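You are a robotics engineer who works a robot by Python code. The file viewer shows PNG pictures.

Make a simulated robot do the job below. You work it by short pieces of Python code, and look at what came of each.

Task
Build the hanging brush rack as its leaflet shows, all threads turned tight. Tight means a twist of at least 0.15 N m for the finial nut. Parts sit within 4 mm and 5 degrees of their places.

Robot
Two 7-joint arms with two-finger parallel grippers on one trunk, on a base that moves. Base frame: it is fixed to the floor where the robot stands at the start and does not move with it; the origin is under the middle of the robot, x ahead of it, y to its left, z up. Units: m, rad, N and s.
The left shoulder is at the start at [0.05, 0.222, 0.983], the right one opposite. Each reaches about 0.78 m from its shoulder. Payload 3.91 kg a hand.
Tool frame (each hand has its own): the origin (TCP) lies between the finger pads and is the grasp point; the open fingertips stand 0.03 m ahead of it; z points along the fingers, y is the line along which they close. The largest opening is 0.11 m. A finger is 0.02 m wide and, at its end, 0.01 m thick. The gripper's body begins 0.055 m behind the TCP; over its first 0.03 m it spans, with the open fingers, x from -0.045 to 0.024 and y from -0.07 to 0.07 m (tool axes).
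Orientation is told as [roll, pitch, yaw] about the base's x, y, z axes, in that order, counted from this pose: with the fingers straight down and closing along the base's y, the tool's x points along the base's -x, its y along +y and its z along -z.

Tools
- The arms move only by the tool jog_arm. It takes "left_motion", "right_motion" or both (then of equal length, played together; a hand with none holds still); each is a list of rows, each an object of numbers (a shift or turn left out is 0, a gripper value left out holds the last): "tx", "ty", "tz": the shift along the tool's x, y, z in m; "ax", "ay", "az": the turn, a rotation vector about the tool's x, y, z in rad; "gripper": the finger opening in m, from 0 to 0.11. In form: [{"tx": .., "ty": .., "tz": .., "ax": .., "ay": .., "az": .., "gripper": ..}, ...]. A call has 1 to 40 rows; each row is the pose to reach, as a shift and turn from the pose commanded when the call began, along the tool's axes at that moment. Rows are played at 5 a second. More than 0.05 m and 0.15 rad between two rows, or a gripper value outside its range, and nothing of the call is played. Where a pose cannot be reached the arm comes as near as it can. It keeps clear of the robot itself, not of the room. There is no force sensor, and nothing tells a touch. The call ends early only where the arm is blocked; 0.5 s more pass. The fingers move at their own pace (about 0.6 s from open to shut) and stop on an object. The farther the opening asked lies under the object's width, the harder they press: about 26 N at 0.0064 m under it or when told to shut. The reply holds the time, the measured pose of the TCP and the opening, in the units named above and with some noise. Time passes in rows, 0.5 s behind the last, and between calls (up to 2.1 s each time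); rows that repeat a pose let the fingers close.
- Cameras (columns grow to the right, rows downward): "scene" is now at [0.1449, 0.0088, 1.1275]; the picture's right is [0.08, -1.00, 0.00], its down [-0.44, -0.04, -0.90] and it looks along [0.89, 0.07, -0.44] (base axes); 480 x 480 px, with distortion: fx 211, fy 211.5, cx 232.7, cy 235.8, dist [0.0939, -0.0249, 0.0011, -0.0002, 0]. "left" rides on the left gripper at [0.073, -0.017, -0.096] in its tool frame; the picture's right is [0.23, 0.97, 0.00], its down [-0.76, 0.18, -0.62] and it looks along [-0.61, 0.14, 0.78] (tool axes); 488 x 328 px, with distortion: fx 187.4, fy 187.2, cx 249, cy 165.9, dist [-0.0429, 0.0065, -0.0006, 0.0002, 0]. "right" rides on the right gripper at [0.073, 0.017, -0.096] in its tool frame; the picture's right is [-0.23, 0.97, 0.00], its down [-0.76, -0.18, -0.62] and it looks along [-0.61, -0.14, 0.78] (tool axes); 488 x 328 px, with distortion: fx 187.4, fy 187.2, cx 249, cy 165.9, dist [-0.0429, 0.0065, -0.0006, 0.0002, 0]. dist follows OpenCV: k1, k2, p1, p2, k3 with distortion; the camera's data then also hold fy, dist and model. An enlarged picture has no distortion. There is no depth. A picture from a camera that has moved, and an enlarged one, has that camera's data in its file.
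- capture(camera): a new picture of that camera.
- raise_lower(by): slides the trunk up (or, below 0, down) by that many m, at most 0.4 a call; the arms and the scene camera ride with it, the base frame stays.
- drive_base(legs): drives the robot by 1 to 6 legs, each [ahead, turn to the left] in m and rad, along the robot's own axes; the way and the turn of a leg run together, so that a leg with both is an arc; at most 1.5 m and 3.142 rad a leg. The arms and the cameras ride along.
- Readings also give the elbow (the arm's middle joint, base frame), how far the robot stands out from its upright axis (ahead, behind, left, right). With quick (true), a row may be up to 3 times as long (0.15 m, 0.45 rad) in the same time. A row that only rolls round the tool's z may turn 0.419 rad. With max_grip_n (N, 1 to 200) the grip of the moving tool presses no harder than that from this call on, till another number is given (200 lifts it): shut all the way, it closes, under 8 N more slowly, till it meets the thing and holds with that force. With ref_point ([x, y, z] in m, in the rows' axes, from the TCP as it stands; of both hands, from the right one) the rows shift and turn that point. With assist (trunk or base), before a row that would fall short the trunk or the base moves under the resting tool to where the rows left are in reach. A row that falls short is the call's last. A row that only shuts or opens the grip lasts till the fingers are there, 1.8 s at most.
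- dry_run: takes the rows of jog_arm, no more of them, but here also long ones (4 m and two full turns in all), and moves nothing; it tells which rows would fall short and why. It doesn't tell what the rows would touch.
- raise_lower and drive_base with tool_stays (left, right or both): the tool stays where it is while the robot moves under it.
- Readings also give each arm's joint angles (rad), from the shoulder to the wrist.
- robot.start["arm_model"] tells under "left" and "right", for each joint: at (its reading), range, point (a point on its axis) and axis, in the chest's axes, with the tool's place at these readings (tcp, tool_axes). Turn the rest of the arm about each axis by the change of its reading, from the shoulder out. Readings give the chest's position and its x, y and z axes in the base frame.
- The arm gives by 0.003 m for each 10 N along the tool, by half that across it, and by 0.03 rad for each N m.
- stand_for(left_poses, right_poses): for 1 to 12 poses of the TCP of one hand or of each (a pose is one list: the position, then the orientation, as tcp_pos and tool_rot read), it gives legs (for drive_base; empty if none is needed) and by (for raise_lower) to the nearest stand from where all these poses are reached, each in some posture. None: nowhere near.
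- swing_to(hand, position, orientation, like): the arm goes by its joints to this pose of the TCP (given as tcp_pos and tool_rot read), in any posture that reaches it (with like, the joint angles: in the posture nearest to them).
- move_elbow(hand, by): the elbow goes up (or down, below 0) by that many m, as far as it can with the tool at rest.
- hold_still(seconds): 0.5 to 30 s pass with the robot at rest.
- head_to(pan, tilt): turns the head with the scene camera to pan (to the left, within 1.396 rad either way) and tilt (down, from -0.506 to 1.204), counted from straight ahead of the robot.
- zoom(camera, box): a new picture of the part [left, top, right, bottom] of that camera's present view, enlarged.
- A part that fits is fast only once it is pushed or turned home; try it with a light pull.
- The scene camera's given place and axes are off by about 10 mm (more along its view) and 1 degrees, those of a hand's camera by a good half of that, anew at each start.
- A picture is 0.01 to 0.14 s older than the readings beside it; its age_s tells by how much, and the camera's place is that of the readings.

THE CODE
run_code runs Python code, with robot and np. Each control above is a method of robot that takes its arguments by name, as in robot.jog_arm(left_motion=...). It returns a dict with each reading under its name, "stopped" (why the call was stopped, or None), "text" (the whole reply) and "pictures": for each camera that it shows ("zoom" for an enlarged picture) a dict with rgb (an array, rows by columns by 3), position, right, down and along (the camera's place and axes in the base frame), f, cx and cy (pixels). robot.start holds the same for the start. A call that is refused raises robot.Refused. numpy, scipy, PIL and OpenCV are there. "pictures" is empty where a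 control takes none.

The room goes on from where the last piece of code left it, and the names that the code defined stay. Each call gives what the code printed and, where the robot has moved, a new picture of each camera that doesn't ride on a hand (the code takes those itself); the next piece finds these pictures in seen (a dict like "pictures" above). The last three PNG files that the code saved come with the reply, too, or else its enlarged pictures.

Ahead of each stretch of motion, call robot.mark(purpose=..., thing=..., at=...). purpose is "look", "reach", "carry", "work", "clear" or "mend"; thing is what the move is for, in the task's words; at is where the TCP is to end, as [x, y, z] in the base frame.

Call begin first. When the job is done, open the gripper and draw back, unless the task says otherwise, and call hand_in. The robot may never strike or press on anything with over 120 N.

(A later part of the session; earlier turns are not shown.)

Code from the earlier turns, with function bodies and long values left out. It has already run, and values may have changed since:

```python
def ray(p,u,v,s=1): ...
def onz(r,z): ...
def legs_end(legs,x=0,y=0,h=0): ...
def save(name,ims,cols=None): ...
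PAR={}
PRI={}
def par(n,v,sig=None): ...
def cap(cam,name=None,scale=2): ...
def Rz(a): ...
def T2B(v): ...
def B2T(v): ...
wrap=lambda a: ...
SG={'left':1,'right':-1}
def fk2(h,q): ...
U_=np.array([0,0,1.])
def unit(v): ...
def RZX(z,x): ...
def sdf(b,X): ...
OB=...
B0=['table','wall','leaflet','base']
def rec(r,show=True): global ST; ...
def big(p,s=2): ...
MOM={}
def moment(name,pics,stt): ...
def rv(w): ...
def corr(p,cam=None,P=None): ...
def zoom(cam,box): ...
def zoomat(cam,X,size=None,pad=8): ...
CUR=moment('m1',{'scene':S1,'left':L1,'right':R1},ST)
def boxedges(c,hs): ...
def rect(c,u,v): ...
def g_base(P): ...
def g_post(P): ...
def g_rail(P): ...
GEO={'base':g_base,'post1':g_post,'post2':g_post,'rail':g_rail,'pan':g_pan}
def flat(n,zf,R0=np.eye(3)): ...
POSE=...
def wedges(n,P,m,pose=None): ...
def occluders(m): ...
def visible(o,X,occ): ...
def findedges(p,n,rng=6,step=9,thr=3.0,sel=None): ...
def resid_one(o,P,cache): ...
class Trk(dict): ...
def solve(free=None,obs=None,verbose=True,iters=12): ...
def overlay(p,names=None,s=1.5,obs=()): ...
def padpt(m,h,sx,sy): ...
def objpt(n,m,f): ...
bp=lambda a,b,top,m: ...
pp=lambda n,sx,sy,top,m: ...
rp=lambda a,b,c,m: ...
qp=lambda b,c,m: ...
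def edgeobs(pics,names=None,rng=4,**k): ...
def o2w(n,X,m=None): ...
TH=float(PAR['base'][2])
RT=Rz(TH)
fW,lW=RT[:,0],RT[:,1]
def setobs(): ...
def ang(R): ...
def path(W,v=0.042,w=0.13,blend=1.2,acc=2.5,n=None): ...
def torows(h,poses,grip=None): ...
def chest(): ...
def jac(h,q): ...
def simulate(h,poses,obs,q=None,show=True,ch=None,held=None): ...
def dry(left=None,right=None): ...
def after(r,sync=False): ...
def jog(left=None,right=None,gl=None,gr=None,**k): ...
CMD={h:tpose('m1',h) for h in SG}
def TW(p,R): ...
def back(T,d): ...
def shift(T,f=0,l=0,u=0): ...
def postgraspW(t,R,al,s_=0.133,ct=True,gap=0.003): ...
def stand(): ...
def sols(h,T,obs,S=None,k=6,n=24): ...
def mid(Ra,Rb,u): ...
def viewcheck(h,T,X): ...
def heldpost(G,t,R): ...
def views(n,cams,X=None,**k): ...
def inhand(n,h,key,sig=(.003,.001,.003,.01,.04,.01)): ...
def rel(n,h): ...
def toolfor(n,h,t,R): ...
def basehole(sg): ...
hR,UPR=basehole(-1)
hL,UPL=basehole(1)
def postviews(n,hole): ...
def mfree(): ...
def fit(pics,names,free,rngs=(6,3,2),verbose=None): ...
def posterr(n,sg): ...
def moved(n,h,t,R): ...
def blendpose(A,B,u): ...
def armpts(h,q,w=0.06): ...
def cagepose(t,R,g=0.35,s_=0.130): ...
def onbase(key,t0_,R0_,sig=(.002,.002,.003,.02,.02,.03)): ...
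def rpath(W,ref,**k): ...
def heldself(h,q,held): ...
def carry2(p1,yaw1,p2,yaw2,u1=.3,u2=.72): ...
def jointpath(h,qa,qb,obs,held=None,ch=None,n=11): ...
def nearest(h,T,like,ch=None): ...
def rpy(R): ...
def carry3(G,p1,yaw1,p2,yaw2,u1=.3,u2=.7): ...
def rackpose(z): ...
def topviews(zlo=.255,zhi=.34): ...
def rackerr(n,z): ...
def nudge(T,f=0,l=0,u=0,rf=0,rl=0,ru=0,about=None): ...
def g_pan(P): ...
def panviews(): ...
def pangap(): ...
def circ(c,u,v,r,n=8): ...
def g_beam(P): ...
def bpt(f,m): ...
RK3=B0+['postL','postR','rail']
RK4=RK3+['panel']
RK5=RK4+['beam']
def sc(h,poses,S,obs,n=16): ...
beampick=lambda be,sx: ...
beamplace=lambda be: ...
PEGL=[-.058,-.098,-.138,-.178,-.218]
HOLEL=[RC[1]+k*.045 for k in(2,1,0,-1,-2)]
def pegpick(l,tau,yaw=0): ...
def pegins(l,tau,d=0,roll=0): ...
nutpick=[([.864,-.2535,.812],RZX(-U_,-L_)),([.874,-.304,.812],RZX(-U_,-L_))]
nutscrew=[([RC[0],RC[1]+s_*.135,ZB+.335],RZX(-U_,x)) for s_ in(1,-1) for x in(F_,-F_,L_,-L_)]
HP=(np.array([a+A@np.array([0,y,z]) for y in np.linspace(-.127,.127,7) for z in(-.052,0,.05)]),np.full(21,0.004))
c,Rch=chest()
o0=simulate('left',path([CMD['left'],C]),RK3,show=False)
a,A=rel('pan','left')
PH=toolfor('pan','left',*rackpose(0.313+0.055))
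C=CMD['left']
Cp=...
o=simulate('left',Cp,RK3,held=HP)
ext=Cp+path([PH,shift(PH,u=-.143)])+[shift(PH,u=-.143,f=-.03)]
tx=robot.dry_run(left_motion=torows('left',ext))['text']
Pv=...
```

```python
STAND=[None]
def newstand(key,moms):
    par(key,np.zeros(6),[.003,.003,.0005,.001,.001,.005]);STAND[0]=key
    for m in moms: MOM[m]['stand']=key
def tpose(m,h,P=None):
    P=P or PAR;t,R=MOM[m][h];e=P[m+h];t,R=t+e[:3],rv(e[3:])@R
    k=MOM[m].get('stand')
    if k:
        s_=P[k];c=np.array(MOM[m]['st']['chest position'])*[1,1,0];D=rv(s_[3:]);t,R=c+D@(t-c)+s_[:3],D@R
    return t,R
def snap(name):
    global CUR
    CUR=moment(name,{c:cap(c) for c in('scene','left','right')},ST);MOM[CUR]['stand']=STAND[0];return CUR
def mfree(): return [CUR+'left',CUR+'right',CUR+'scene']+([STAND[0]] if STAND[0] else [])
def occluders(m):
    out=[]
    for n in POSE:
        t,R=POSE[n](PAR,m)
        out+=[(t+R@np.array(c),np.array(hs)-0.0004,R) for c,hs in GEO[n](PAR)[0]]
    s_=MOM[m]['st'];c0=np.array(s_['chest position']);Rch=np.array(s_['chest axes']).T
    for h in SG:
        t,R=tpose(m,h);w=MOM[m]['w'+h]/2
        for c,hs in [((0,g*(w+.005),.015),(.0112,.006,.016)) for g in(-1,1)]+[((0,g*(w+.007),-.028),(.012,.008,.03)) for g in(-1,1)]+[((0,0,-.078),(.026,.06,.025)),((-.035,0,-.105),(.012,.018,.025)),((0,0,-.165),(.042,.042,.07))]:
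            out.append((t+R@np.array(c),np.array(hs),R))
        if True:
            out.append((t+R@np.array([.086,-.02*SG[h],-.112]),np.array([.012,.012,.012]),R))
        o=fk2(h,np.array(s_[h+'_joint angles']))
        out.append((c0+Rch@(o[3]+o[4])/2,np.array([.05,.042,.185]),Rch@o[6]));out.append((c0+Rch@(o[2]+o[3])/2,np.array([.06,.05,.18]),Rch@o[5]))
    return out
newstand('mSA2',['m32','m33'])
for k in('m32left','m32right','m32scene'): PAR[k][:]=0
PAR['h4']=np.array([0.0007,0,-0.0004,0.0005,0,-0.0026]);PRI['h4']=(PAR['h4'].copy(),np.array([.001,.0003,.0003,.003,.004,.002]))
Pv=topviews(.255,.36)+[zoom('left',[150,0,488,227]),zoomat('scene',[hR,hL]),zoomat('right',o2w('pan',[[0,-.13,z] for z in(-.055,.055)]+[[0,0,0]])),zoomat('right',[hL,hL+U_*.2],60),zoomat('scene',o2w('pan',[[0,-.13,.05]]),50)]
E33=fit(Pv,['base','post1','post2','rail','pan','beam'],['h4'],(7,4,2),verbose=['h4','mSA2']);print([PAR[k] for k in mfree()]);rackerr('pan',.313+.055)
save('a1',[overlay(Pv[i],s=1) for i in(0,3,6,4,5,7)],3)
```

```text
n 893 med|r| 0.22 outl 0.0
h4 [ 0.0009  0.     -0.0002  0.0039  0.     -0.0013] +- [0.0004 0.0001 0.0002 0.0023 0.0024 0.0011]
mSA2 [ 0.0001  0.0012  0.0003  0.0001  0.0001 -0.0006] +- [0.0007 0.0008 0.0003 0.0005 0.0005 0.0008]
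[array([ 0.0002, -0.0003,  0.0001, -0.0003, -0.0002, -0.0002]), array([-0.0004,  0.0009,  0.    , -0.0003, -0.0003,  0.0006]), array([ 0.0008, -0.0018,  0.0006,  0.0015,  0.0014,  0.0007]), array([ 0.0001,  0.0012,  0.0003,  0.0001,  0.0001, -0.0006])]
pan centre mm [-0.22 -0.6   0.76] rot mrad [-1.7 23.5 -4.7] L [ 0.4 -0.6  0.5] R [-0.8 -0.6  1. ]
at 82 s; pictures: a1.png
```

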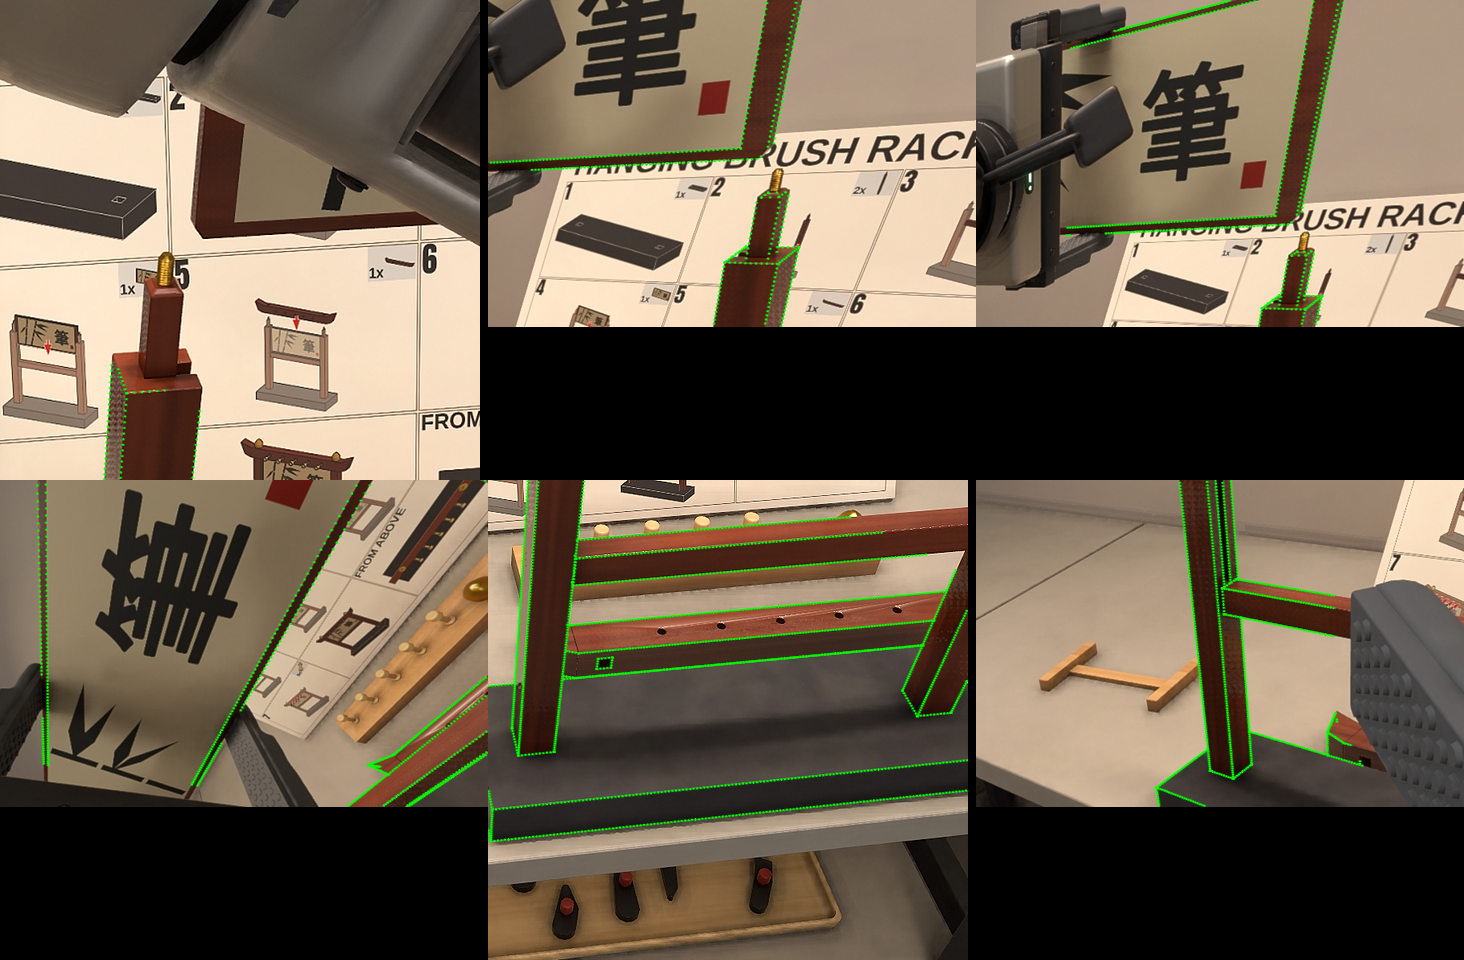

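```python
FORE=[np.array([.034,.033,.17])]
_occ=occluders
def occluders(m):
    out=_occ(m)
    return [(c,(FORE[0] if abs(hs[2]-.185)<1e-9 else np.array([.045,.04,.16]) if abs(hs[2]-.18)<1e-9 else hs),R) for c,hs,R in out]
fit(Pv,['base','post1','post2','rail','pan','beam'],['h4'],(3,2),verbose=['h4']);rackerr('pan',.313+.055)
A=moved('pan','left',*rackpose(.313+.055));A=(CMD['left'][0]*.2+A[0]*.8,mid(CMD['left'][1],A[1],.9))
r=jog(left=path([CMD['left'],shift(A,u=-.005),shift(A,u=-.0395)],v=.012,acc=1.5,blend=0.3))
def panv(): return topviews(.25,.33)+[zoom('left',[150,0,488,227]),zoomat('scene',[hR,hL]),zoomat('right',o2w('pan',[[0,-.13,z] for z in(-.055,.055)]+[[0,0,0]])),zoomat('right',[hL,hL+U_*.2],60),zoomat('scene',o2w('pan',[[0,-.13,.05]]),50)]
Pv=panv();fit(Pv,['base','post1','post2','rail','pan','beam'],['h4'],(5,3,2));rackerr('pan',.27+.055)
save('a1',[overlay(Pv[i],s=1.4) for i in(0,3)],3)
```

```text
n 943 med|r| 0.21 outl 0.0
h4 [ 0.0008  0.0001 -0.0002  0.0041  0.0003 -0.0012] +- [0.0004 0.0001 0.0002 0.0022 0.0023 0.001 ]
pan centre mm [-0.22 -0.61  0.75] rot mrad [-1.7 23.3 -4.9] L [ 0.4 -0.6  0.5] R [-0.8 -0.6  1. ]
["left joints allow a turn about the tool's z of: [3.665, -2.618]"]
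m34 left T [ 0.6657 -0.1449  1.1214] dev mm [ 0.  -0.   0.1] mrad [2. 4. 0.] w 0.1074 q [ 1.8  -0.15 -2.2   1.27 -2.57  1.72  0.54]
m34 right T [ 0.234  -0.3605  1.1592] dev mm [-0.3  0.1 -0.2] mrad [1. 1. 0.] w 0.1099 q [ 1.57  1.72 -1.73  1.65  0.    1.46 -1.72]
t 83.7 chest [0.1276 0.1358 1.2072] hd -0.531
n 885 med|r| 0.2 outl 0.0
h4 [ 0.0009  0.0001 -0.0003  0.0045  0.0006 -0.0016] +- [0.0006 0.0001 0.0002 0.002  0.0022 0.001 ]
pan centre mm [0.1  0.7  3.54] rot mrad [ 3.6 -0.   4.3] L [-0.5  0.7  4. ] R [0.7 0.7 3.1]
at 84 s; pictures: scene
```

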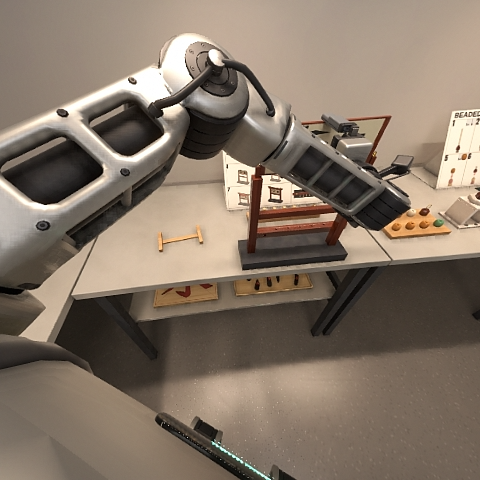

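```python
A=nudge(CMD['left'],l=-.0004,ru=-.0025,rf=-.002,about=POSE['pan'](PAR,CUR)[0])
r=jog(left=[shift(A,u=-u) for u in(.002,.005,.008,.0115)])
Pv=panv();fit(Pv,['base','post1','post2','rail','pan','beam'],['h4'],(5,3,2));rackerr('pan',.27+.055)
save('b1',[overlay(Pv[i],s=1.2) for i in(0,3)])
```

```text
["left joints allow a turn about the tool's z of: [3.665, -2.618]"]
m35 left T [ 0.665  -0.1453  1.1093] dev mm [-0.7 -0.  -0.4] mrad [5. 4. 2.] w 0.1074 q [ 1.77 -0.16 -2.22  1.25 -2.58  1.72  0.55]
m35 right T [ 0.234  -0.3605  1.1592] dev mm [-0.3  0.1 -0.2] mrad [1. 1. 0.] w 0.1099 q [ 1.57  1.72 -1.73  1.65  0.    1.46 -1.72]
t 84.9 chest [0.1276 0.1358 1.2072] hd -0.531
n 874 med|r| 0.2 outl 0.0
h4 [ 0.001   0.0001 -0.0002  0.003   0.0023 -0.0019] +- [0.0005 0.0001 0.0001 0.0019 0.0014 0.001 ]
pan centre mm [ 0.13 -0.3  -9.47] rot mrad [5.1 2.5 1.2] L [-0.  -0.3 -8.8] R [  0.3  -0.3 -10.1]
at 85 s; pictures: scene, b1.png
```

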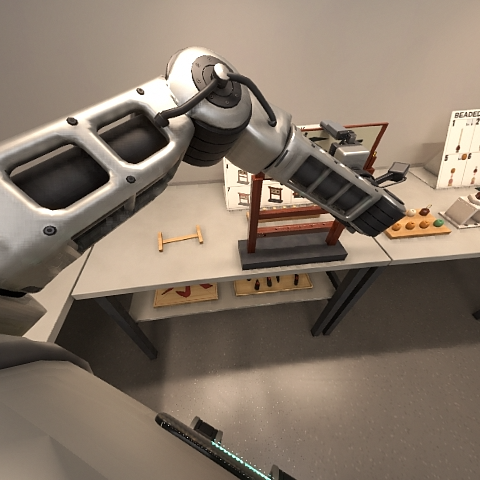

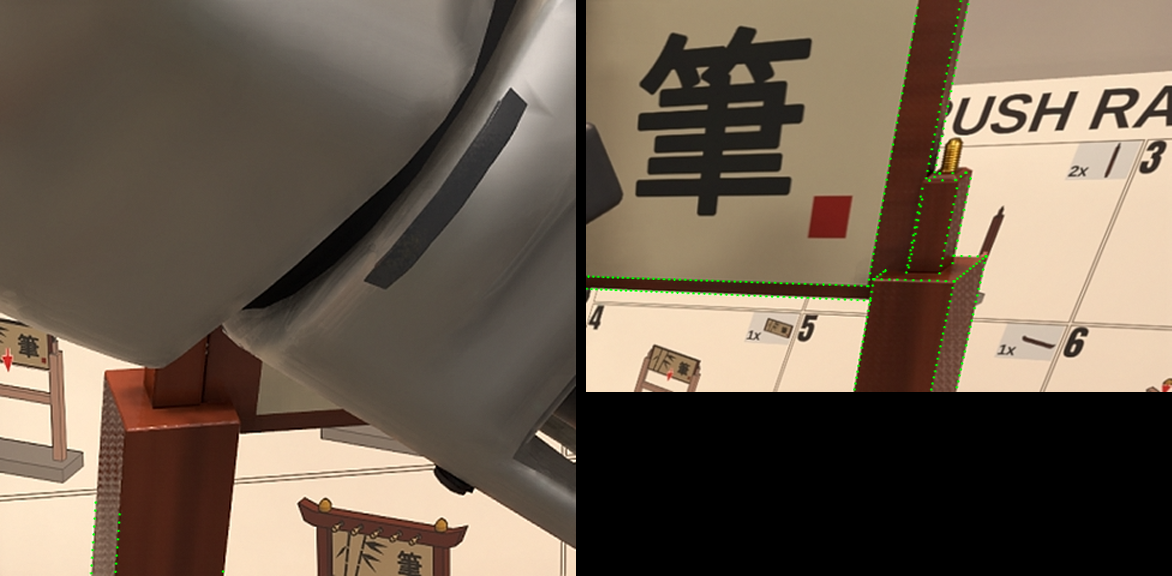

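```python
A=nudge(CMD['left'],rf=-.003,about=POSE['pan'](PAR,CUR)[0]);B_=shift(A,u=-.0875)
robot.mark(purpose='work',thing='panel',at=B_[0].tolist())
r=jog(left=path([CMD['left'],shift(A,u=-.01),(*shift(B_,u=.01),1),(*B_,.6)],v=.013,acc=1.5,blend=.3))
Pv=panv()+[zoomat('right',[o2w('pan',[0,0,-.06])],50),zoomat('scene',[o2w('pan',[0,0,-.06])],50),zoom('left',[280,60,440,168])];fit(Pv,['base','post1','post2','rail','pan','beam'],['h4'],(5,3,2));rackerr('pan',.1596+.055)
save('b1',[overlay(Pv[i],s=1) for i in(3,-3,-1)])
```

```text
["left joints allow a turn about the tool's z of: [3.665, -2.443]"]
m36 left T [ 0.6657 -0.1447  1.0216] dev mm [ 0.   0.5 -0.6] mrad [-2. -3.  2.] w 0.1074 q [ 1.55 -0.23 -2.32  1.08 -2.66  1.69  0.66]
m36 right T [ 0.234  -0.3605  1.1592] dev mm [-0.3  0.1 -0.2] mrad [1. 1. 0.] w 0.1099 q [ 1.57  1.72 -1.73  1.65  0.    1.46 -1.72]
t 86.9 chest [0.1276 0.1358 1.2072] hd -0.531
n 1198 med|r| 0.22 outl 0.01
h4 [ 0.0011 -0.     -0.0002  0.0005  0.001  -0.0016] +- [0.0004 0.0001 0.0001 0.0011 0.0011 0.0008]
pan centre mm [ 0.25  0.31 13.14] rot mrad [-5.8 -3.3  0.1] L [ 0.2  0.3 12.4] R [ 0.3  0.3 13.9]
at 87 s; pictures: scene, b1.png
```

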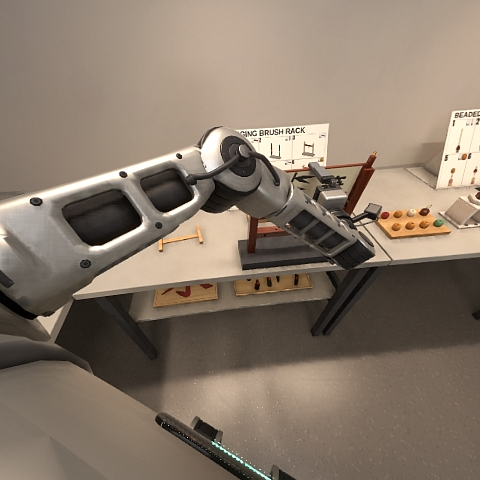

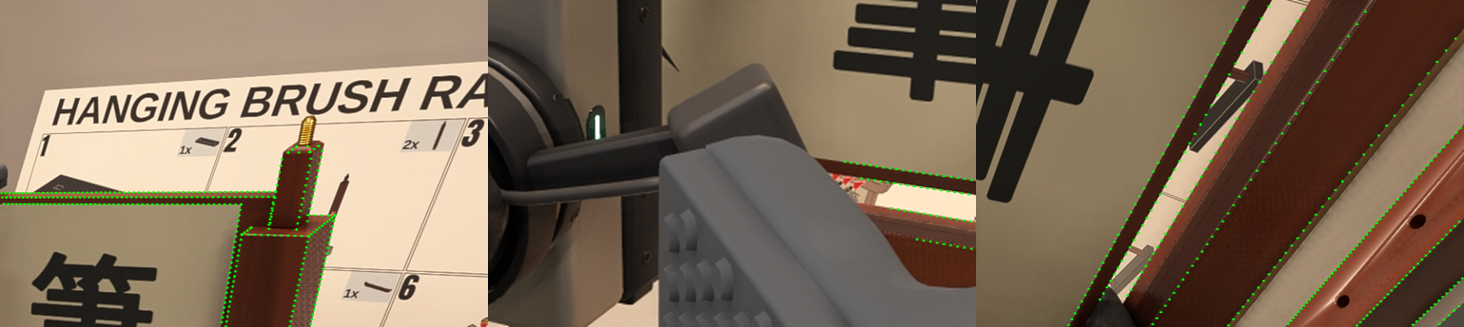

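```python
C=CMD['left']
robot.mark(purpose='clear',thing='panel',at=shift(C,f=-.04)[0].tolist())
r=jog(left=[C]+[shift(C,f=-d,u=-.0003) for d in(.002,.006,.011,.017,.024,.032,.038)],gl=0.11)
POSE['pan']=onbase('sPan',lambda P:[0,0,P['based'][2]+.1596+.055],np.eye(3),(.001,.002,.01,.02,.01,.01))
Pv=panv()+[zoom('left',[280,60,440,168])];fit(Pv,['base','post1','post2','rail','pan','beam'],['sPan'],(6,3,2));rackerr('pan',.1596+.055)
save('b1',[overlay(Pv[i],s=1) for i in(3,6,-1)])
```

```text
["left joints allow a turn about the tool's z of: [3.84, -2.443]"]
m37 left T [ 0.6274 -0.1472  1.0208] dev mm [-0.2 -2.  -1.1] mrad [-3. -3.  3.] w 0.11 q [ 1.56 -0.26 -2.3   1.16 -2.64  1.79  0.68]
m37 right T [ 0.2339 -0.3604  1.1592] dev mm [-0.4  0.2 -0.2] mrad [ 0.  1. -0.] w 0.1099 q [ 1.57  1.72 -1.73  1.65  0.    1.46 -1.72]
t 89.5 chest [0.1275 0.1359 1.2072] hd -0.531
n 1132 med|r| 0.29 outl 0.0
sPan [-0.0004  0.0002  0.0007  0.0005  0.0066 -0.0002] +- [0.0001 0.0001 0.0001 0.0007 0.0016 0.0012]
pan centre mm [-0.4   0.15  0.69] rot mrad [ 0.5  6.6 -0.2] L [-0.4  0.2  0.8] R [-0.4  0.2  0.6]
at 90 s; pictures: scene, b1.png
```

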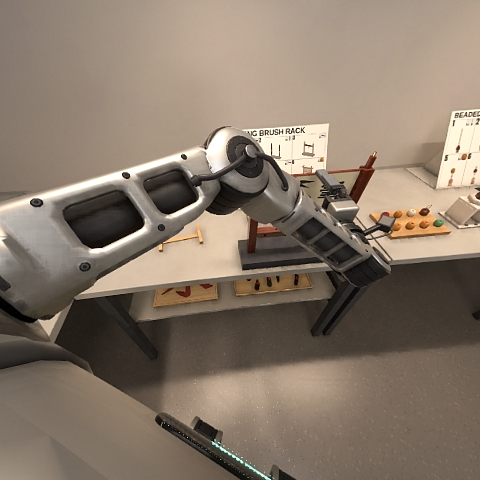

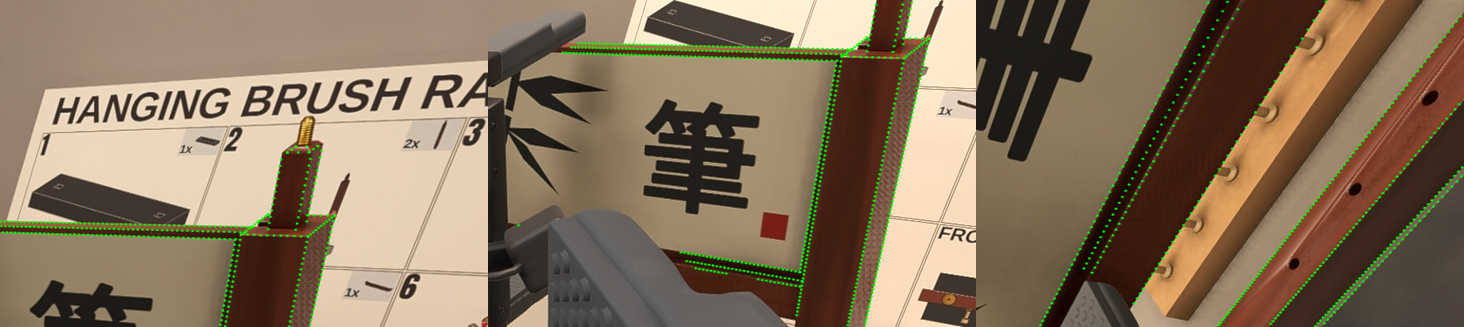

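```python
RKp=[k for k in RK5 if k!='table']
out=[]
for f0,l0_,hd in[(f,l,h) for f in(.27,.31,.35) for l in(-.24,-.30,-.36,-.42) for h in(.35,.5,.65,.8)]:
    for cz in(1.1,1.2):
        S=(f0,l0_,hd,cz)
        v=[sc('right',beampick(0,1),S,RK4[1:],12),sc('right',nutpick,S,RKp,12),sc('right',nutscrew[:5:2],S,B0,12),sc('right',[pegpick(l,1.15) for l in PEGL[::4]],S,RKp,12),sc('right',[pegins(l,1.15,.025) for l in HOLEL[::2]],S,B0,12)]
        out.append((min(v[1:]),S,v))
out.sort(key=lambda x:-x[0])
for o in out[:10]: print(o[1],np.round(o[2],1))
S=out[0][1]
for n,T in[('beam',beampick(0,1)[0]),('nut',nutpick[0]),('scrL',nutscrew[0]),('scrR',nutscrew[4]),('peg0',pegpick(PEGL[0],1.15)),('peg4',pegpick(PEGL[4],1.15)),('ins0',pegins(HOLEL[0],1.15)),('ins4',pegins(HOLEL[4],1.15,.025))]:
    print(n);sols('right',TW(np.array(T[0]),T[1]),RKp if n[:3] in('bea','nut','peg') else B0,S,k=3)
```

```text
(0.31, -0.36, 0.8, 1.1) [1.  0.8 0.9 0.4 1.1]
(0.27, -0.3, 0.5, 1.1) [0.6 0.8 0.6 0.4 1.3]
(0.27, -0.24, 0.35, 1.1) [0.3 0.8 0.8 0.4 1.2]
(0.27, -0.3, 0.8, 1.1) [0.9 0.8 1.1 0.4 0.6]
(0.35, -0.36, 0.8, 1.2) [1.  0.8 0.8 0.4 0.5]
(0.31, -0.42, 0.8, 1.2) [1.  0.8 1.1 0.4 1. ]
(0.35, -0.36, 0.65, 1.2) [1.  0.8 1.2 0.4 0.8]
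(0.27, -0.36, 0.8, 1.1) [1.  0.8 0.9 0.4 1.2]
(0.31, -0.3, 0.5, 1.2) [0.9 0.8 1.3 0.4 0.6]
(0.31, -0.3, 0.65, 1.1) [1.  0.8 0.9 0.4 0.5]
beam
   0.98 0.039 [ 1.32  0.91 -1.58  1.8  -1.77  1.4   0.13]
   0.98 0.039 [ 1.    0.87 -1.17  1.8  -1.93  1.6   0.07]
   0.98 0.039 [ 1.63  0.87 -2.    1.8  -1.62  1.19  0.16]
nut
   1.04 0.042 [ 1.74  0.95 -2.14  1.61  1.66 -1.14 -0.17]
   1.04 0.042 [ 1.43  1.02 -1.69  1.61  1.48 -1.33 -0.17]
   1.04 0.042 [ 1.08  1.   -1.22  1.61  1.31 -1.52 -0.2 ]
scrL
   1.48 0.081 [ 2.28 -0.03 -2.19  0.88 -0.66  1.64  1.5 ]
   1.48 0.081 [ 2.28 -0.03 -2.19  0.88  2.48 -1.64 -1.64]
   1.17 0.091 [ 2.18  0.03 -1.95  0.88 -0.89  1.71  1.58]
scrR
   1.14 0.152 [ 2.59  0.92 -1.97  2.02  2.29 -1.72 -1.3 ]
   1.14 0.152 [ 2.59  0.92 -1.97  2.02 -0.86  1.72  1.84]
   1.14 0.152 [-0.55  2.23  1.17  2.02  2.29 -1.72 -1.3 ]
peg0
   0.4 0.016 [ 0.46  0.52 -0.33  1.37  1.41 -0.79  2.25]
   0.4 0.016 [ 0.46  0.52 -0.33  1.37 -1.73  0.79 -0.9 ]
   0.4 0.016 [ 1.59  0.75 -2.38  1.37 -1.95 -0.4   0.46]
peg4
   0.4 0.016 [ 0.08  0.39  0.38  1.65  1.35 -1.29  2.05]
   0.4 0.016 [ 0.08  0.39  0.38  1.65 -1.79  1.29 -1.1 ]
   0.4 0.016 [ 0.16  0.22  0.53  1.65  1.19 -1.47  1.99]
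ins0
   1.75 0.079 [ 2.41  0.04 -2.04  1.48  2.08 -1.52  1.98]
   1.75 0.079 [ 2.41  0.04 -2.04  1.48 -1.06  1.52 -1.17]
   1.31 0.059 [ 2.56 -0.06 -2.24  1.48  2.28 -1.37  1.87]
ins4
   1.07 0.043 [ 2.45  0.54 -1.72  2.21  2.07 -1.71  2.35]
   1.07 0.043 [ 2.45  0.54 -1.72  2.21 -1.07  1.71 -0.79]
   1.06 0.043 [ 2.7   0.47 -1.97  2.21  2.18 -1.51  2.22]
at 90 s; pictures: none, as the robot has not moved
```

```python
c,Rch=chest()
def RF(p,az,pt,ch=None):
    c,Rch=ch or chest();z=np.array([np.cos(az)*np.cos(pt),np.sin(az)*np.cos(pt),-np.sin(pt)])
    return np.array([c[0],c[1],0])+Rch@np.array(p),Rch@RZX(z,U_)
LV=RF([.41,.235,1.20],-0.9,0.22);C=CMD['left'];print(B2T(LV[0]))
Lp=path([C,(T2B([.595,-.11,1.10]),mid(C[1],LV[1],.2)),(T2B([.585,-.02,1.19]),mid(C[1],LV[1],.55)),LV],w=.143)
print(len(Lp));o=simulate('left',Lp,RK4);dry(left=Lp)
def sweep(legs,qs,obs,held={}):
    c,Rch=chest();x=y=h_=0;best={}
    for a,t in legs:
        for u in np.linspace(0,1,15):
            e=legs_end([[a*u,t*u]],x,y,h_);c2=c+Rch@np.array([e[0],e[1],0]);R2=Rch@Rz(e[2])
            for h,q in qs.items():
                X,r_=armpts(h,q);p,R=fk2(h,q)[:2]
                X=np.r_[X,[p+R@np.array([0,g*.06,z]) for g in(-1,1) for z in(.025,-.02)]];r_=np.r_[r_,[.012]*4]
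                if h in held: X=np.r_[X,held[h][0]@R.T+p];r_=np.r_[r_,held[h][1]]
                Xw=(X@R2.T+c2)@RT
                for k in obs: best[h,k]=min(best.get((h,k),9),float((sdf(OB[k],Xw)-r_).min()))
        x,y,h_=e
    print('end',B2T(c2).round(3),round(np.arctan2(R2[1,0],R2[0,0])-TH,3),[(k,round(v,3)) for k,v in sorted(best.items(),key=lambda t:t[1])[:3]])
def legs_to(f0,l0,hd):
    x,y,h_=ST['robot x, y, heading'];g=T2B([f0,l0,0]);d=g[:2]-[x,y];a=np.arctan2(d[1],d[0])
    return [[0,float(wrap(a-h_))],[float(np.hypot(*d)),0],[0,float(wrap(hd+TH-a))]]
LG=legs_to(.315,-.335,.62);print(LG)
sweep(LG,{'left':o[-1][0],'right':np.array(ST['right_joint angles'])},RK4)
```

```text
[0.6001 0.1323 1.2   ]
16
l 0 [ 1.6  -0.23 -2.27  1.24 -2.64  1.8   0.7 ]  self 0.101 elb [0.49 0.09 1.2 ]
l 3 [ 1.83  0.07 -2.06  1.78 -2.6   1.75  0.84]  self 0.12 elb [0.54 0.16 1.27]
l 6 [ 1.96  0.51 -1.88  2.18 -2.55  1.48  0.87]  postL 0.137 elb [0.56 0.29 1.3 ]
l 9 [ 2.    1.02 -1.77  2.37 -2.39  0.99  0.76]  postL 0.158 elb [0.54 0.43 1.28]
l 12 [ 2.03  1.49 -1.83  2.34 -1.69  0.46  0.1 ]  self 0.168 elb [0.47 0.54 1.22]
l 15 [ 2.02  1.66 -1.87  2.23 -0.79  0.48 -0.73]  self 0.164 elb [0.43 0.56 1.2 ]
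dry: every row is in reach
[[0, -0.6592271883540013], [0.5052816218595819, 0], [0, 1.8100543403648164]]
end [ 0.317 -0.333  1.207] 0.623 [(('left', 'postL'), 0.051), (('left', 'postR'), 0.057), (('left', 'panel'), 0.088)]
at 90 s; pictures: scene
```

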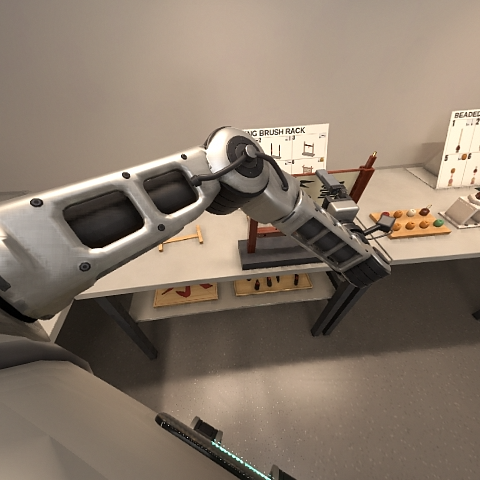

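```python
robot.mark(purpose='clear',thing='panel',at=LV[0].tolist())
r=jog(left=Lp)
LG=legs_to(.315,-.335,.62)
sweep(LG,{h:np.array(ST[h+'_joint angles']) for h in SG},RK4)
save('b1',[big(MOM[CUR]['pics'][c],1.5) for c in('left','right')])
```

```text
["left joints allow a turn about the tool's z of: [2.269, -3.665]"]
m38 left T [0.5997 0.1324 1.1992] dev mm [-0.4  0.1 -0.8] mrad [-0.  5.  1.] w 0.11 q [ 2.05  1.66 -1.89  2.23 -0.8   0.48 -0.71]
m38 right T [ 0.2339 -0.3605  1.1591] dev mm [-0.4  0.1 -0.4] mrad [0. 0. 0.] w 0.1099 q [ 1.57  1.72 -1.72  1.65  0.    1.46 -1.72]
t 93.8 chest [0.1274 0.1359 1.2052] hd -0.531
end [ 0.316 -0.333  1.205] 0.623 [(('left', 'postL'), 0.048), (('left', 'postR'), 0.055), (('left', 'panel'), 0.085)]
at 94 s; pictures: scene, b1.png
```

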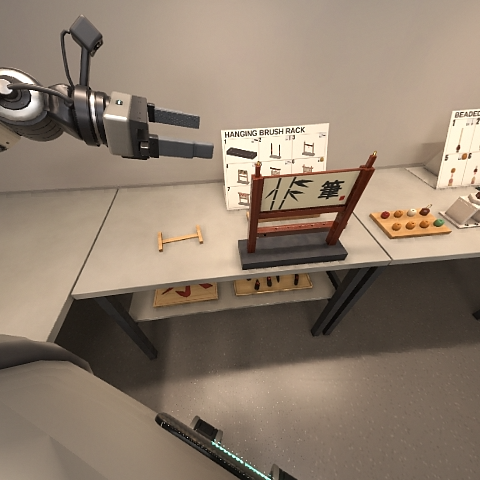

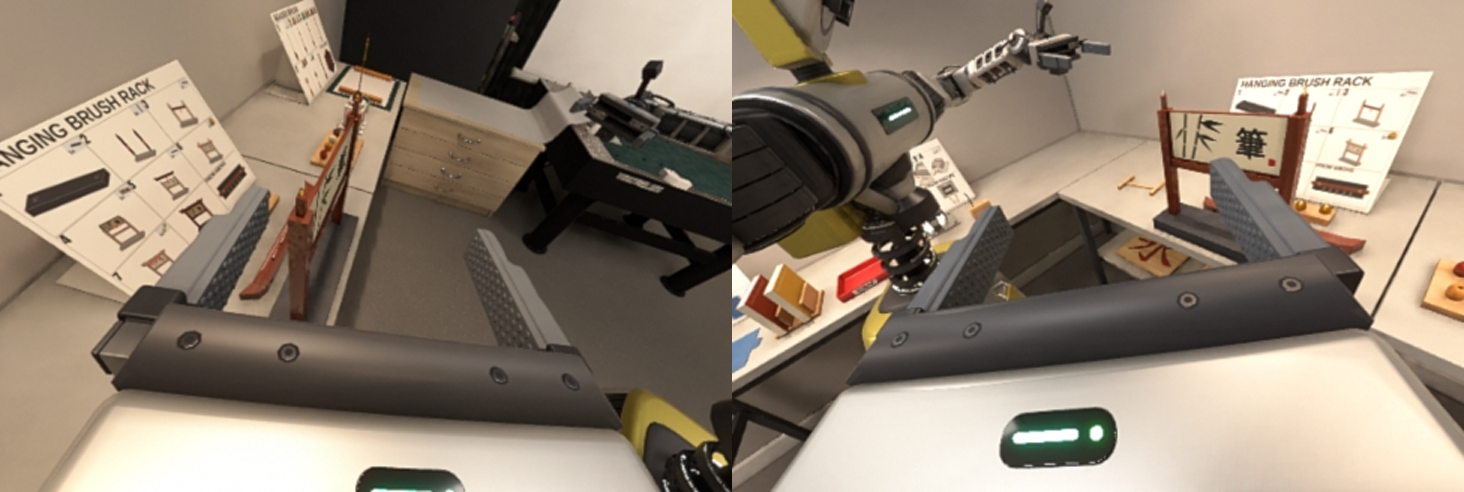

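```python
cL=corr(MOM[CUR]['pics']['left'])
far=[B2T(onz(ray(cL,u,v,1.5),0)) for u,v in[(535,248),(490,214),(675,293)]];print(np.round(far,2))
if min(np.hypot(p[0]-.315,p[1]+.335) for p in far)>0.9:
    robot.mark(purpose='reach',thing='top beam',at=T2B([.78,-.2144,.807]).tolist())
    r=robot.drive_base(legs=LG);rec(r,False);print(r['stopped'])
    r=robot.head_to(pan=-0.36,tilt=0.72)
    newstand('mSB',[]);after(r,sync=True)
    save('b1',[overlay(MOM[CUR]['pics'][c]) for c in('left','right')])
```

```text
[[-0.64 -1.35  0.  ]
 [-0.3  -1.59  0.  ]
 [-1.86 -1.33  0.  ]]
None
m39 left T [0.5103 0.1053 1.1991] dev mm [0. 0. 0.] mrad [0. 0. 0.] w 0.11 q [ 2.04  1.66 -1.88  2.23 -0.8   0.48 -0.72]
m39 right T [ 0.8266 -0.4195  1.1597] dev mm [0. 0. 0.] mrad [0. 0. 0.] w 0.1099 q [ 1.57  1.72 -1.72  1.65  0.    1.46 -1.72]
t 104.4 chest [ 0.3267 -0.3286  1.2061] hd 0.652
at 104 s; pictures: scene, b1.png
```

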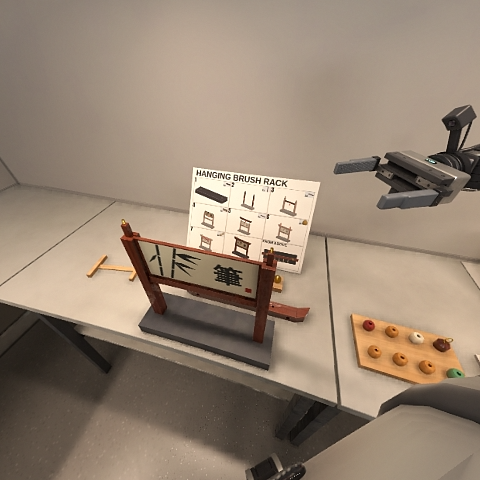

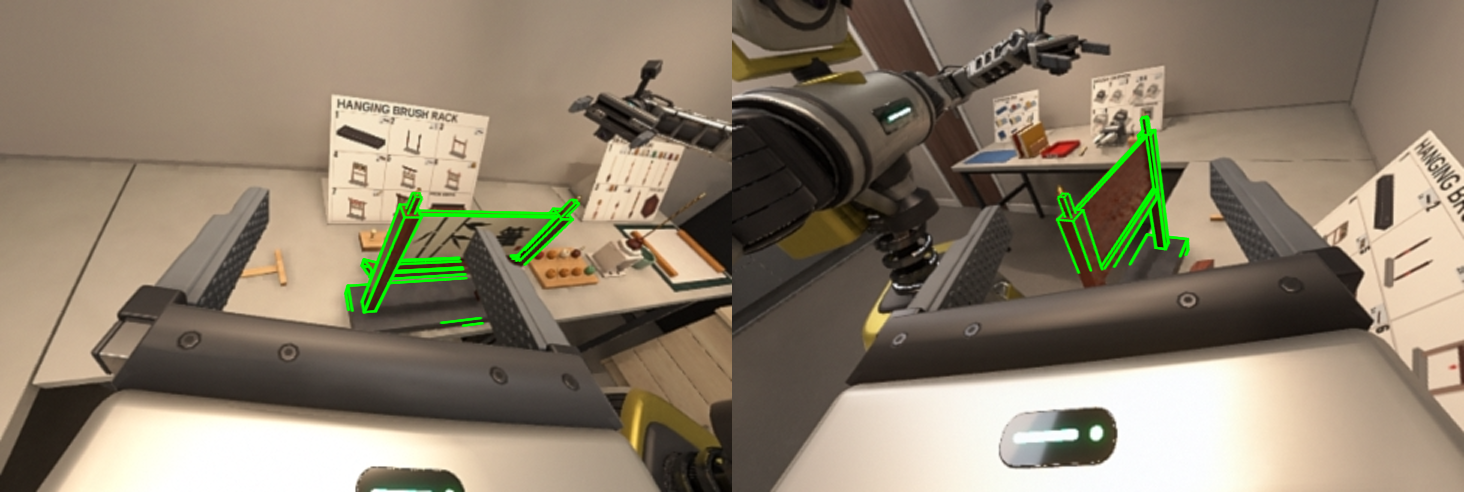

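```python
ALL=['base','post1','post2','rail','pan','beam']
def rackviews(cams=('scene',)):
    out=[]
    for c in cams:
        out+=[zoomat(c,[hL+U_*.15,hL+U_*.31]),zoomat(c,[hR+U_*.15,hR+U_*.31])]
        if c=='scene': out+=[zoomat(c,[hR+U_*.1,hR-U_*.03-lW*.12-fW*.05,hR-lW*.12+fW*.12]),zoomat(c,[hL+U_*.1,hL-U_*.03+lW*.04-fW*.05])]
    return out
Pv=rackviews(('scene','left','right'));E39=fit(Pv,ALL,[],(8,4,2),verbose=['mSB']);print([PAR[k] for k in mfree()])
def Wd(T):
    """true pose -> the pose to command, as the readings of this stand count it"""
    s_=PAR[STAND[0]];c=np.array(ST['chest position'])*[1,1,0];D=rv(s_[3:]).T;return c+D@(T[0]-s_[:3]-c),D@T[1]
tb,Rb=POSE['beam'](PAR,CUR);GB=Wd((tb+Rb[:,2]*PAR['beamd'][1]/2+U_*(PAR['beamd'][0]-.008+.03),RZX(-U_,Rb[:,1])));C=CMD['right'];print(B2T(GB[0]))
Rp=path([C,(T2B([.82,-.28,1.02]),mid(C[1],GB[1],.75)),shift(GB,u=.075,f=.004),(*shift(GB,u=.016),.6)],w=.14)
print(len(Rp));o=simulate('right',Rp+[GB],RK4[1:]);dry(right=Rp)
save('b1',[overlay(p,s=1) for p in Pv[:4]])
```

```text
n 1441 med|r| 0.37 outl 0.01
mSB [-0.      0.0001 -0.0001  0.0006  0.001   0.0016] +- [0.0007 0.0007 0.0003 0.0005 0.0005 0.0005]
[array([ 0.0008, -0.0006,  0.0002,  0.0002,  0.0007,  0.0006]), array([-0.0003,  0.0005, -0.0004,  0.0005, -0.0001,  0.0012]), array([-0.0016,  0.0006,  0.0007, -0.0014, -0.0006, -0.0027]), array([-0.    ,  0.0001, -0.0001,  0.0006,  0.001 ,  0.0016])]
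[ 0.7792 -0.2147  0.8084]
18
r 0 [ 1.57  1.72 -1.71  1.65 -0.02  1.44 -1.71]  self 0.162 elb [ 0.66 -0.73  1.2 ]
r 3 [ 1.55  1.7  -1.63  1.79 -0.36  1.21 -1.45]  leaflet 0.16 elb [ 0.67 -0.72  1.21]
r 6 [ 1.54  1.57 -1.56  1.93 -0.86  1.07 -0.96]  postR 0.12 elb [ 0.7  -0.7   1.21]
r 9 [ 1.56  1.3  -1.61  1.97 -1.35  1.14 -0.41]  postR 0.071 elb [ 0.75 -0.64  1.2 ]
r 12 [ 1.49  0.95 -1.76  1.88 -1.67  1.2  -0.01]  postR 0.045 elb [ 0.79 -0.54  1.19]
r 15 [ 1.35  0.72 -1.86  1.69 -1.8   1.17  0.13]  rail 0.031 elb [ 0.79 -0.48  1.15]
r 16 [ 1.33  0.7  -1.87  1.66 -1.82  1.14  0.13]  rail 0.03 elb [ 0.79 -0.48  1.14]
r 18 [ 1.29  0.68 -1.88  1.62 -1.84  1.11  0.12]  rail 0.038 elb [ 0.79 -0.47  1.13]
dry: every row is in reach
at 104 s; pictures: scene, b1.png
```

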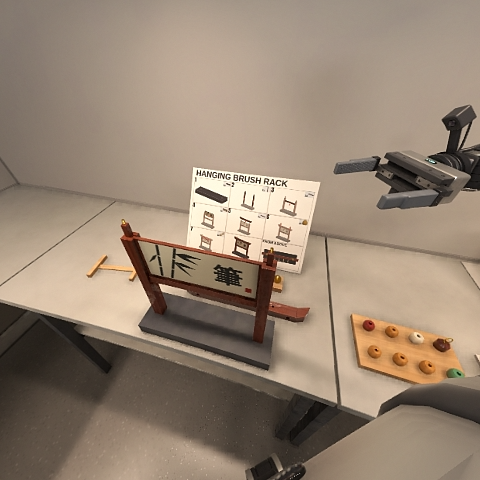

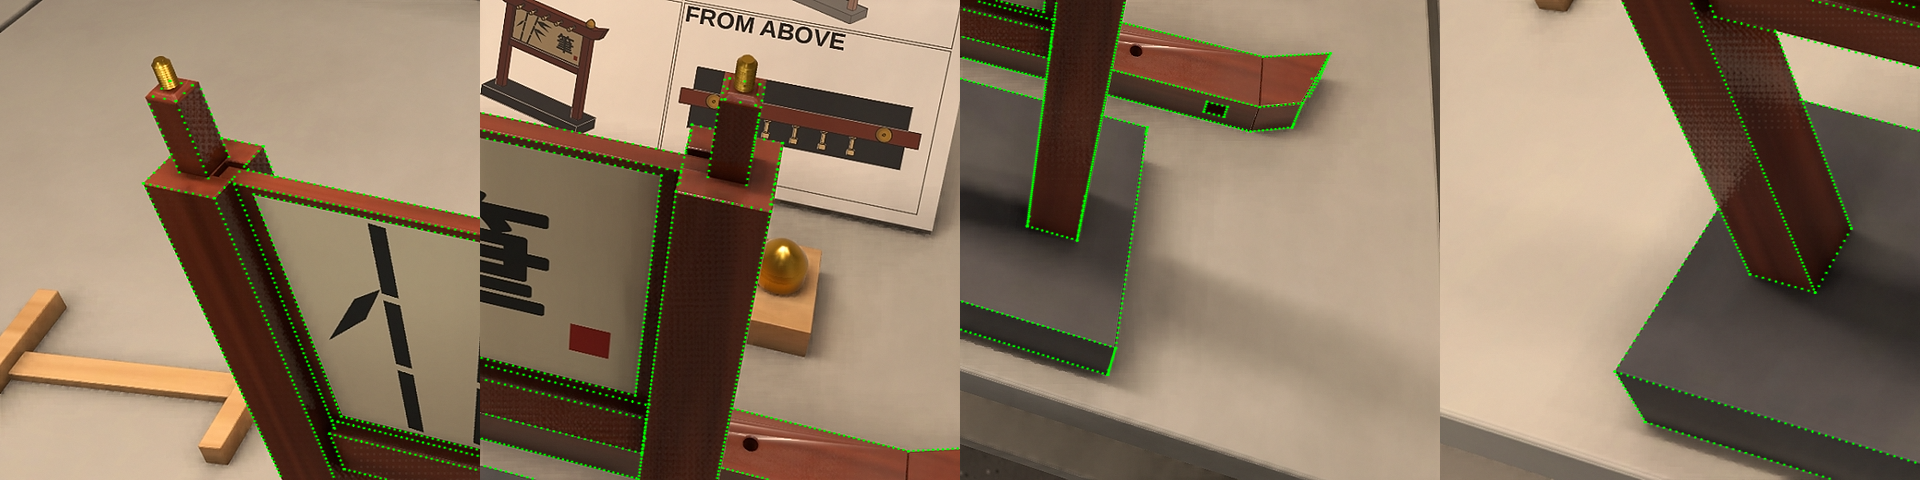

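```python
r=jog(right=Rp,gr={3:0.046})
def beamviews(): return [zoom('right',[100,20,380,208]),zoom('right',[170,110,310,204]),zoomat('scene',o2w('beam',[[0,-.19,.03],[0,-.08,0]]))]
Pv=beamviews()+rackviews(('scene',));fit(Pv,ALL,[],(5,3,2));a,A=rel('beam','right');print('beam in tool',a+A@np.array([-PAR['beamd'][0],0,PAR['beamd'][1]/2]),A.round(3))
save('b1',[overlay(p,s=1.2) for p in Pv[:2]])
```

```text
["right joints allow a turn about the tool's z of: [2.967, -3.142]"]
m40 left T [0.5107 0.1048 1.1988] dev mm [ 0.4 -0.6 -0.3] mrad [-1. -0.  0.] w 0.11 q [ 2.04  1.66 -1.88  2.23 -0.8   0.48 -0.72]
m40 right T [ 0.7792 -0.2163  0.8238] dev mm [-0.1 -1.6 -0.5] mrad [2. 2. 3.] w 0.046 q [ 1.31  0.69 -1.86  1.65 -1.83  1.14  0.13]
t 108.4 chest [ 0.3278 -0.3306  1.206 ] hd 0.652
beam in tool [0.0025 0.0004 0.0373] [[-0.001  1.     0.001]
 [ 0.002 -0.001  1.   ]
 [ 1.     0.001 -0.002]]
at 108 s; pictures: scene, b1.png
```

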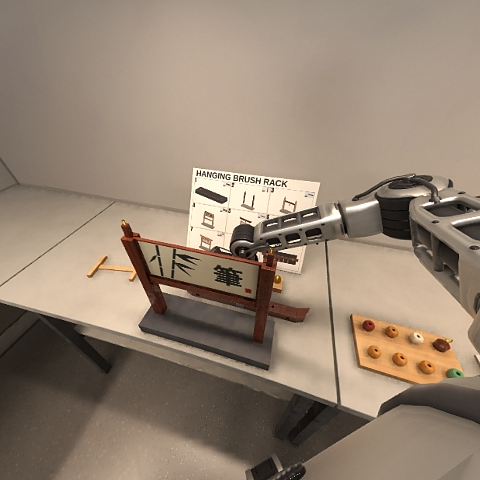

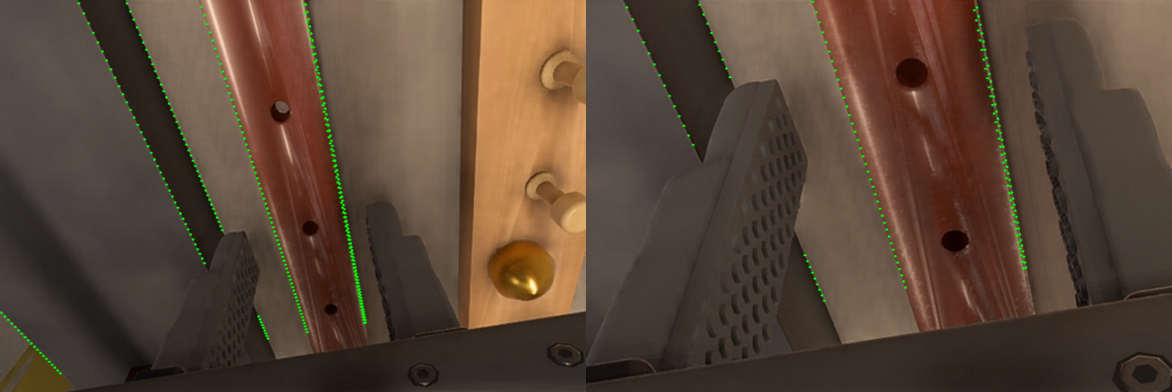

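```python
_gb=g_beam
def g_beam2(P):
    B,E=_gb(P);a,H,L,r_,sp_,hz,hr=P['beamd']
    for k in(2,1,0,-1,-2): E+=circ((-a,k*sp_,hz),(0,1,0),(0,0,1),hr,6)
    return B,E
GEO['beam']=g_beam2
E=fit(Pv,ALL,['beamd'],(3,2));a,A=rel('beam','right');fc=a+A@np.array([-PAR['beamd'][0],0,PAR['beamd'][1]/2]);print(fc)
G=shift(CMD['right'],l=0.6*fc[0],u=-(fc[2]-0.022))
Rp=path([CMD['right'],G],v=.008,acc=1)
r=jog(right=Rp+[G],gr={-1:0.0})
inhand('beam','right','h5',(.002,.002,.002,.01,.02,.005))
Pv=beamviews()+rackviews(('scene',));fit(Pv,ALL,['h5'],(5,3,2));a,A=rel('beam','right');print('beam in tool',a+A@np.array([-PAR['beamd'][0],0,PAR['beamd'][1]/2]),A.round(3))
save('b1',[overlay(p,s=1.2) for p in Pv[:2]])
```

```text
n 1140 med|r| 0.34 outl 0.01
beamd [0.0125 0.0298 0.1554 0.0052 0.045  0.0149 0.0033] +- [0.0001 0.0001 0.0003 0.0001 0.     0.0001 0.    ]
[0.001  0.0003 0.0385]
["right joints allow a turn about the tool's z of: [2.967, -3.142]"]
m41 left T [0.5107 0.1048 1.1988] dev mm [ 0.4 -0.6 -0.3] mrad [-0. -0.  0.] w 0.11 q [ 2.04  1.66 -1.88  2.23 -0.8   0.48 -0.72]
m41 right T [ 0.7789 -0.215   0.8077] dev mm [-0.3 -1.  -0.2] mrad [2. 2. 5.] w 0.0298 q [ 1.28  0.67 -1.87  1.61 -1.84  1.11  0.12]
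t 110.4 chest [ 0.3278 -0.3306  1.206 ] hd 0.652
n 1107 med|r| 0.36 outl 0.0
h5 [ 0.0003 -0.0008 -0.0007  0.0017  0.0053 -0.003 ] +- [0.0001 0.0001 0.0002 0.0025 0.002  0.001 ]
beam in tool [0.0006 0.     0.0216] [[ 0.004  1.     0.001]
 [-0.    -0.001  1.   ]
 [ 1.    -0.004  0.   ]]
at 110 s; pictures: scene, b1.png
```

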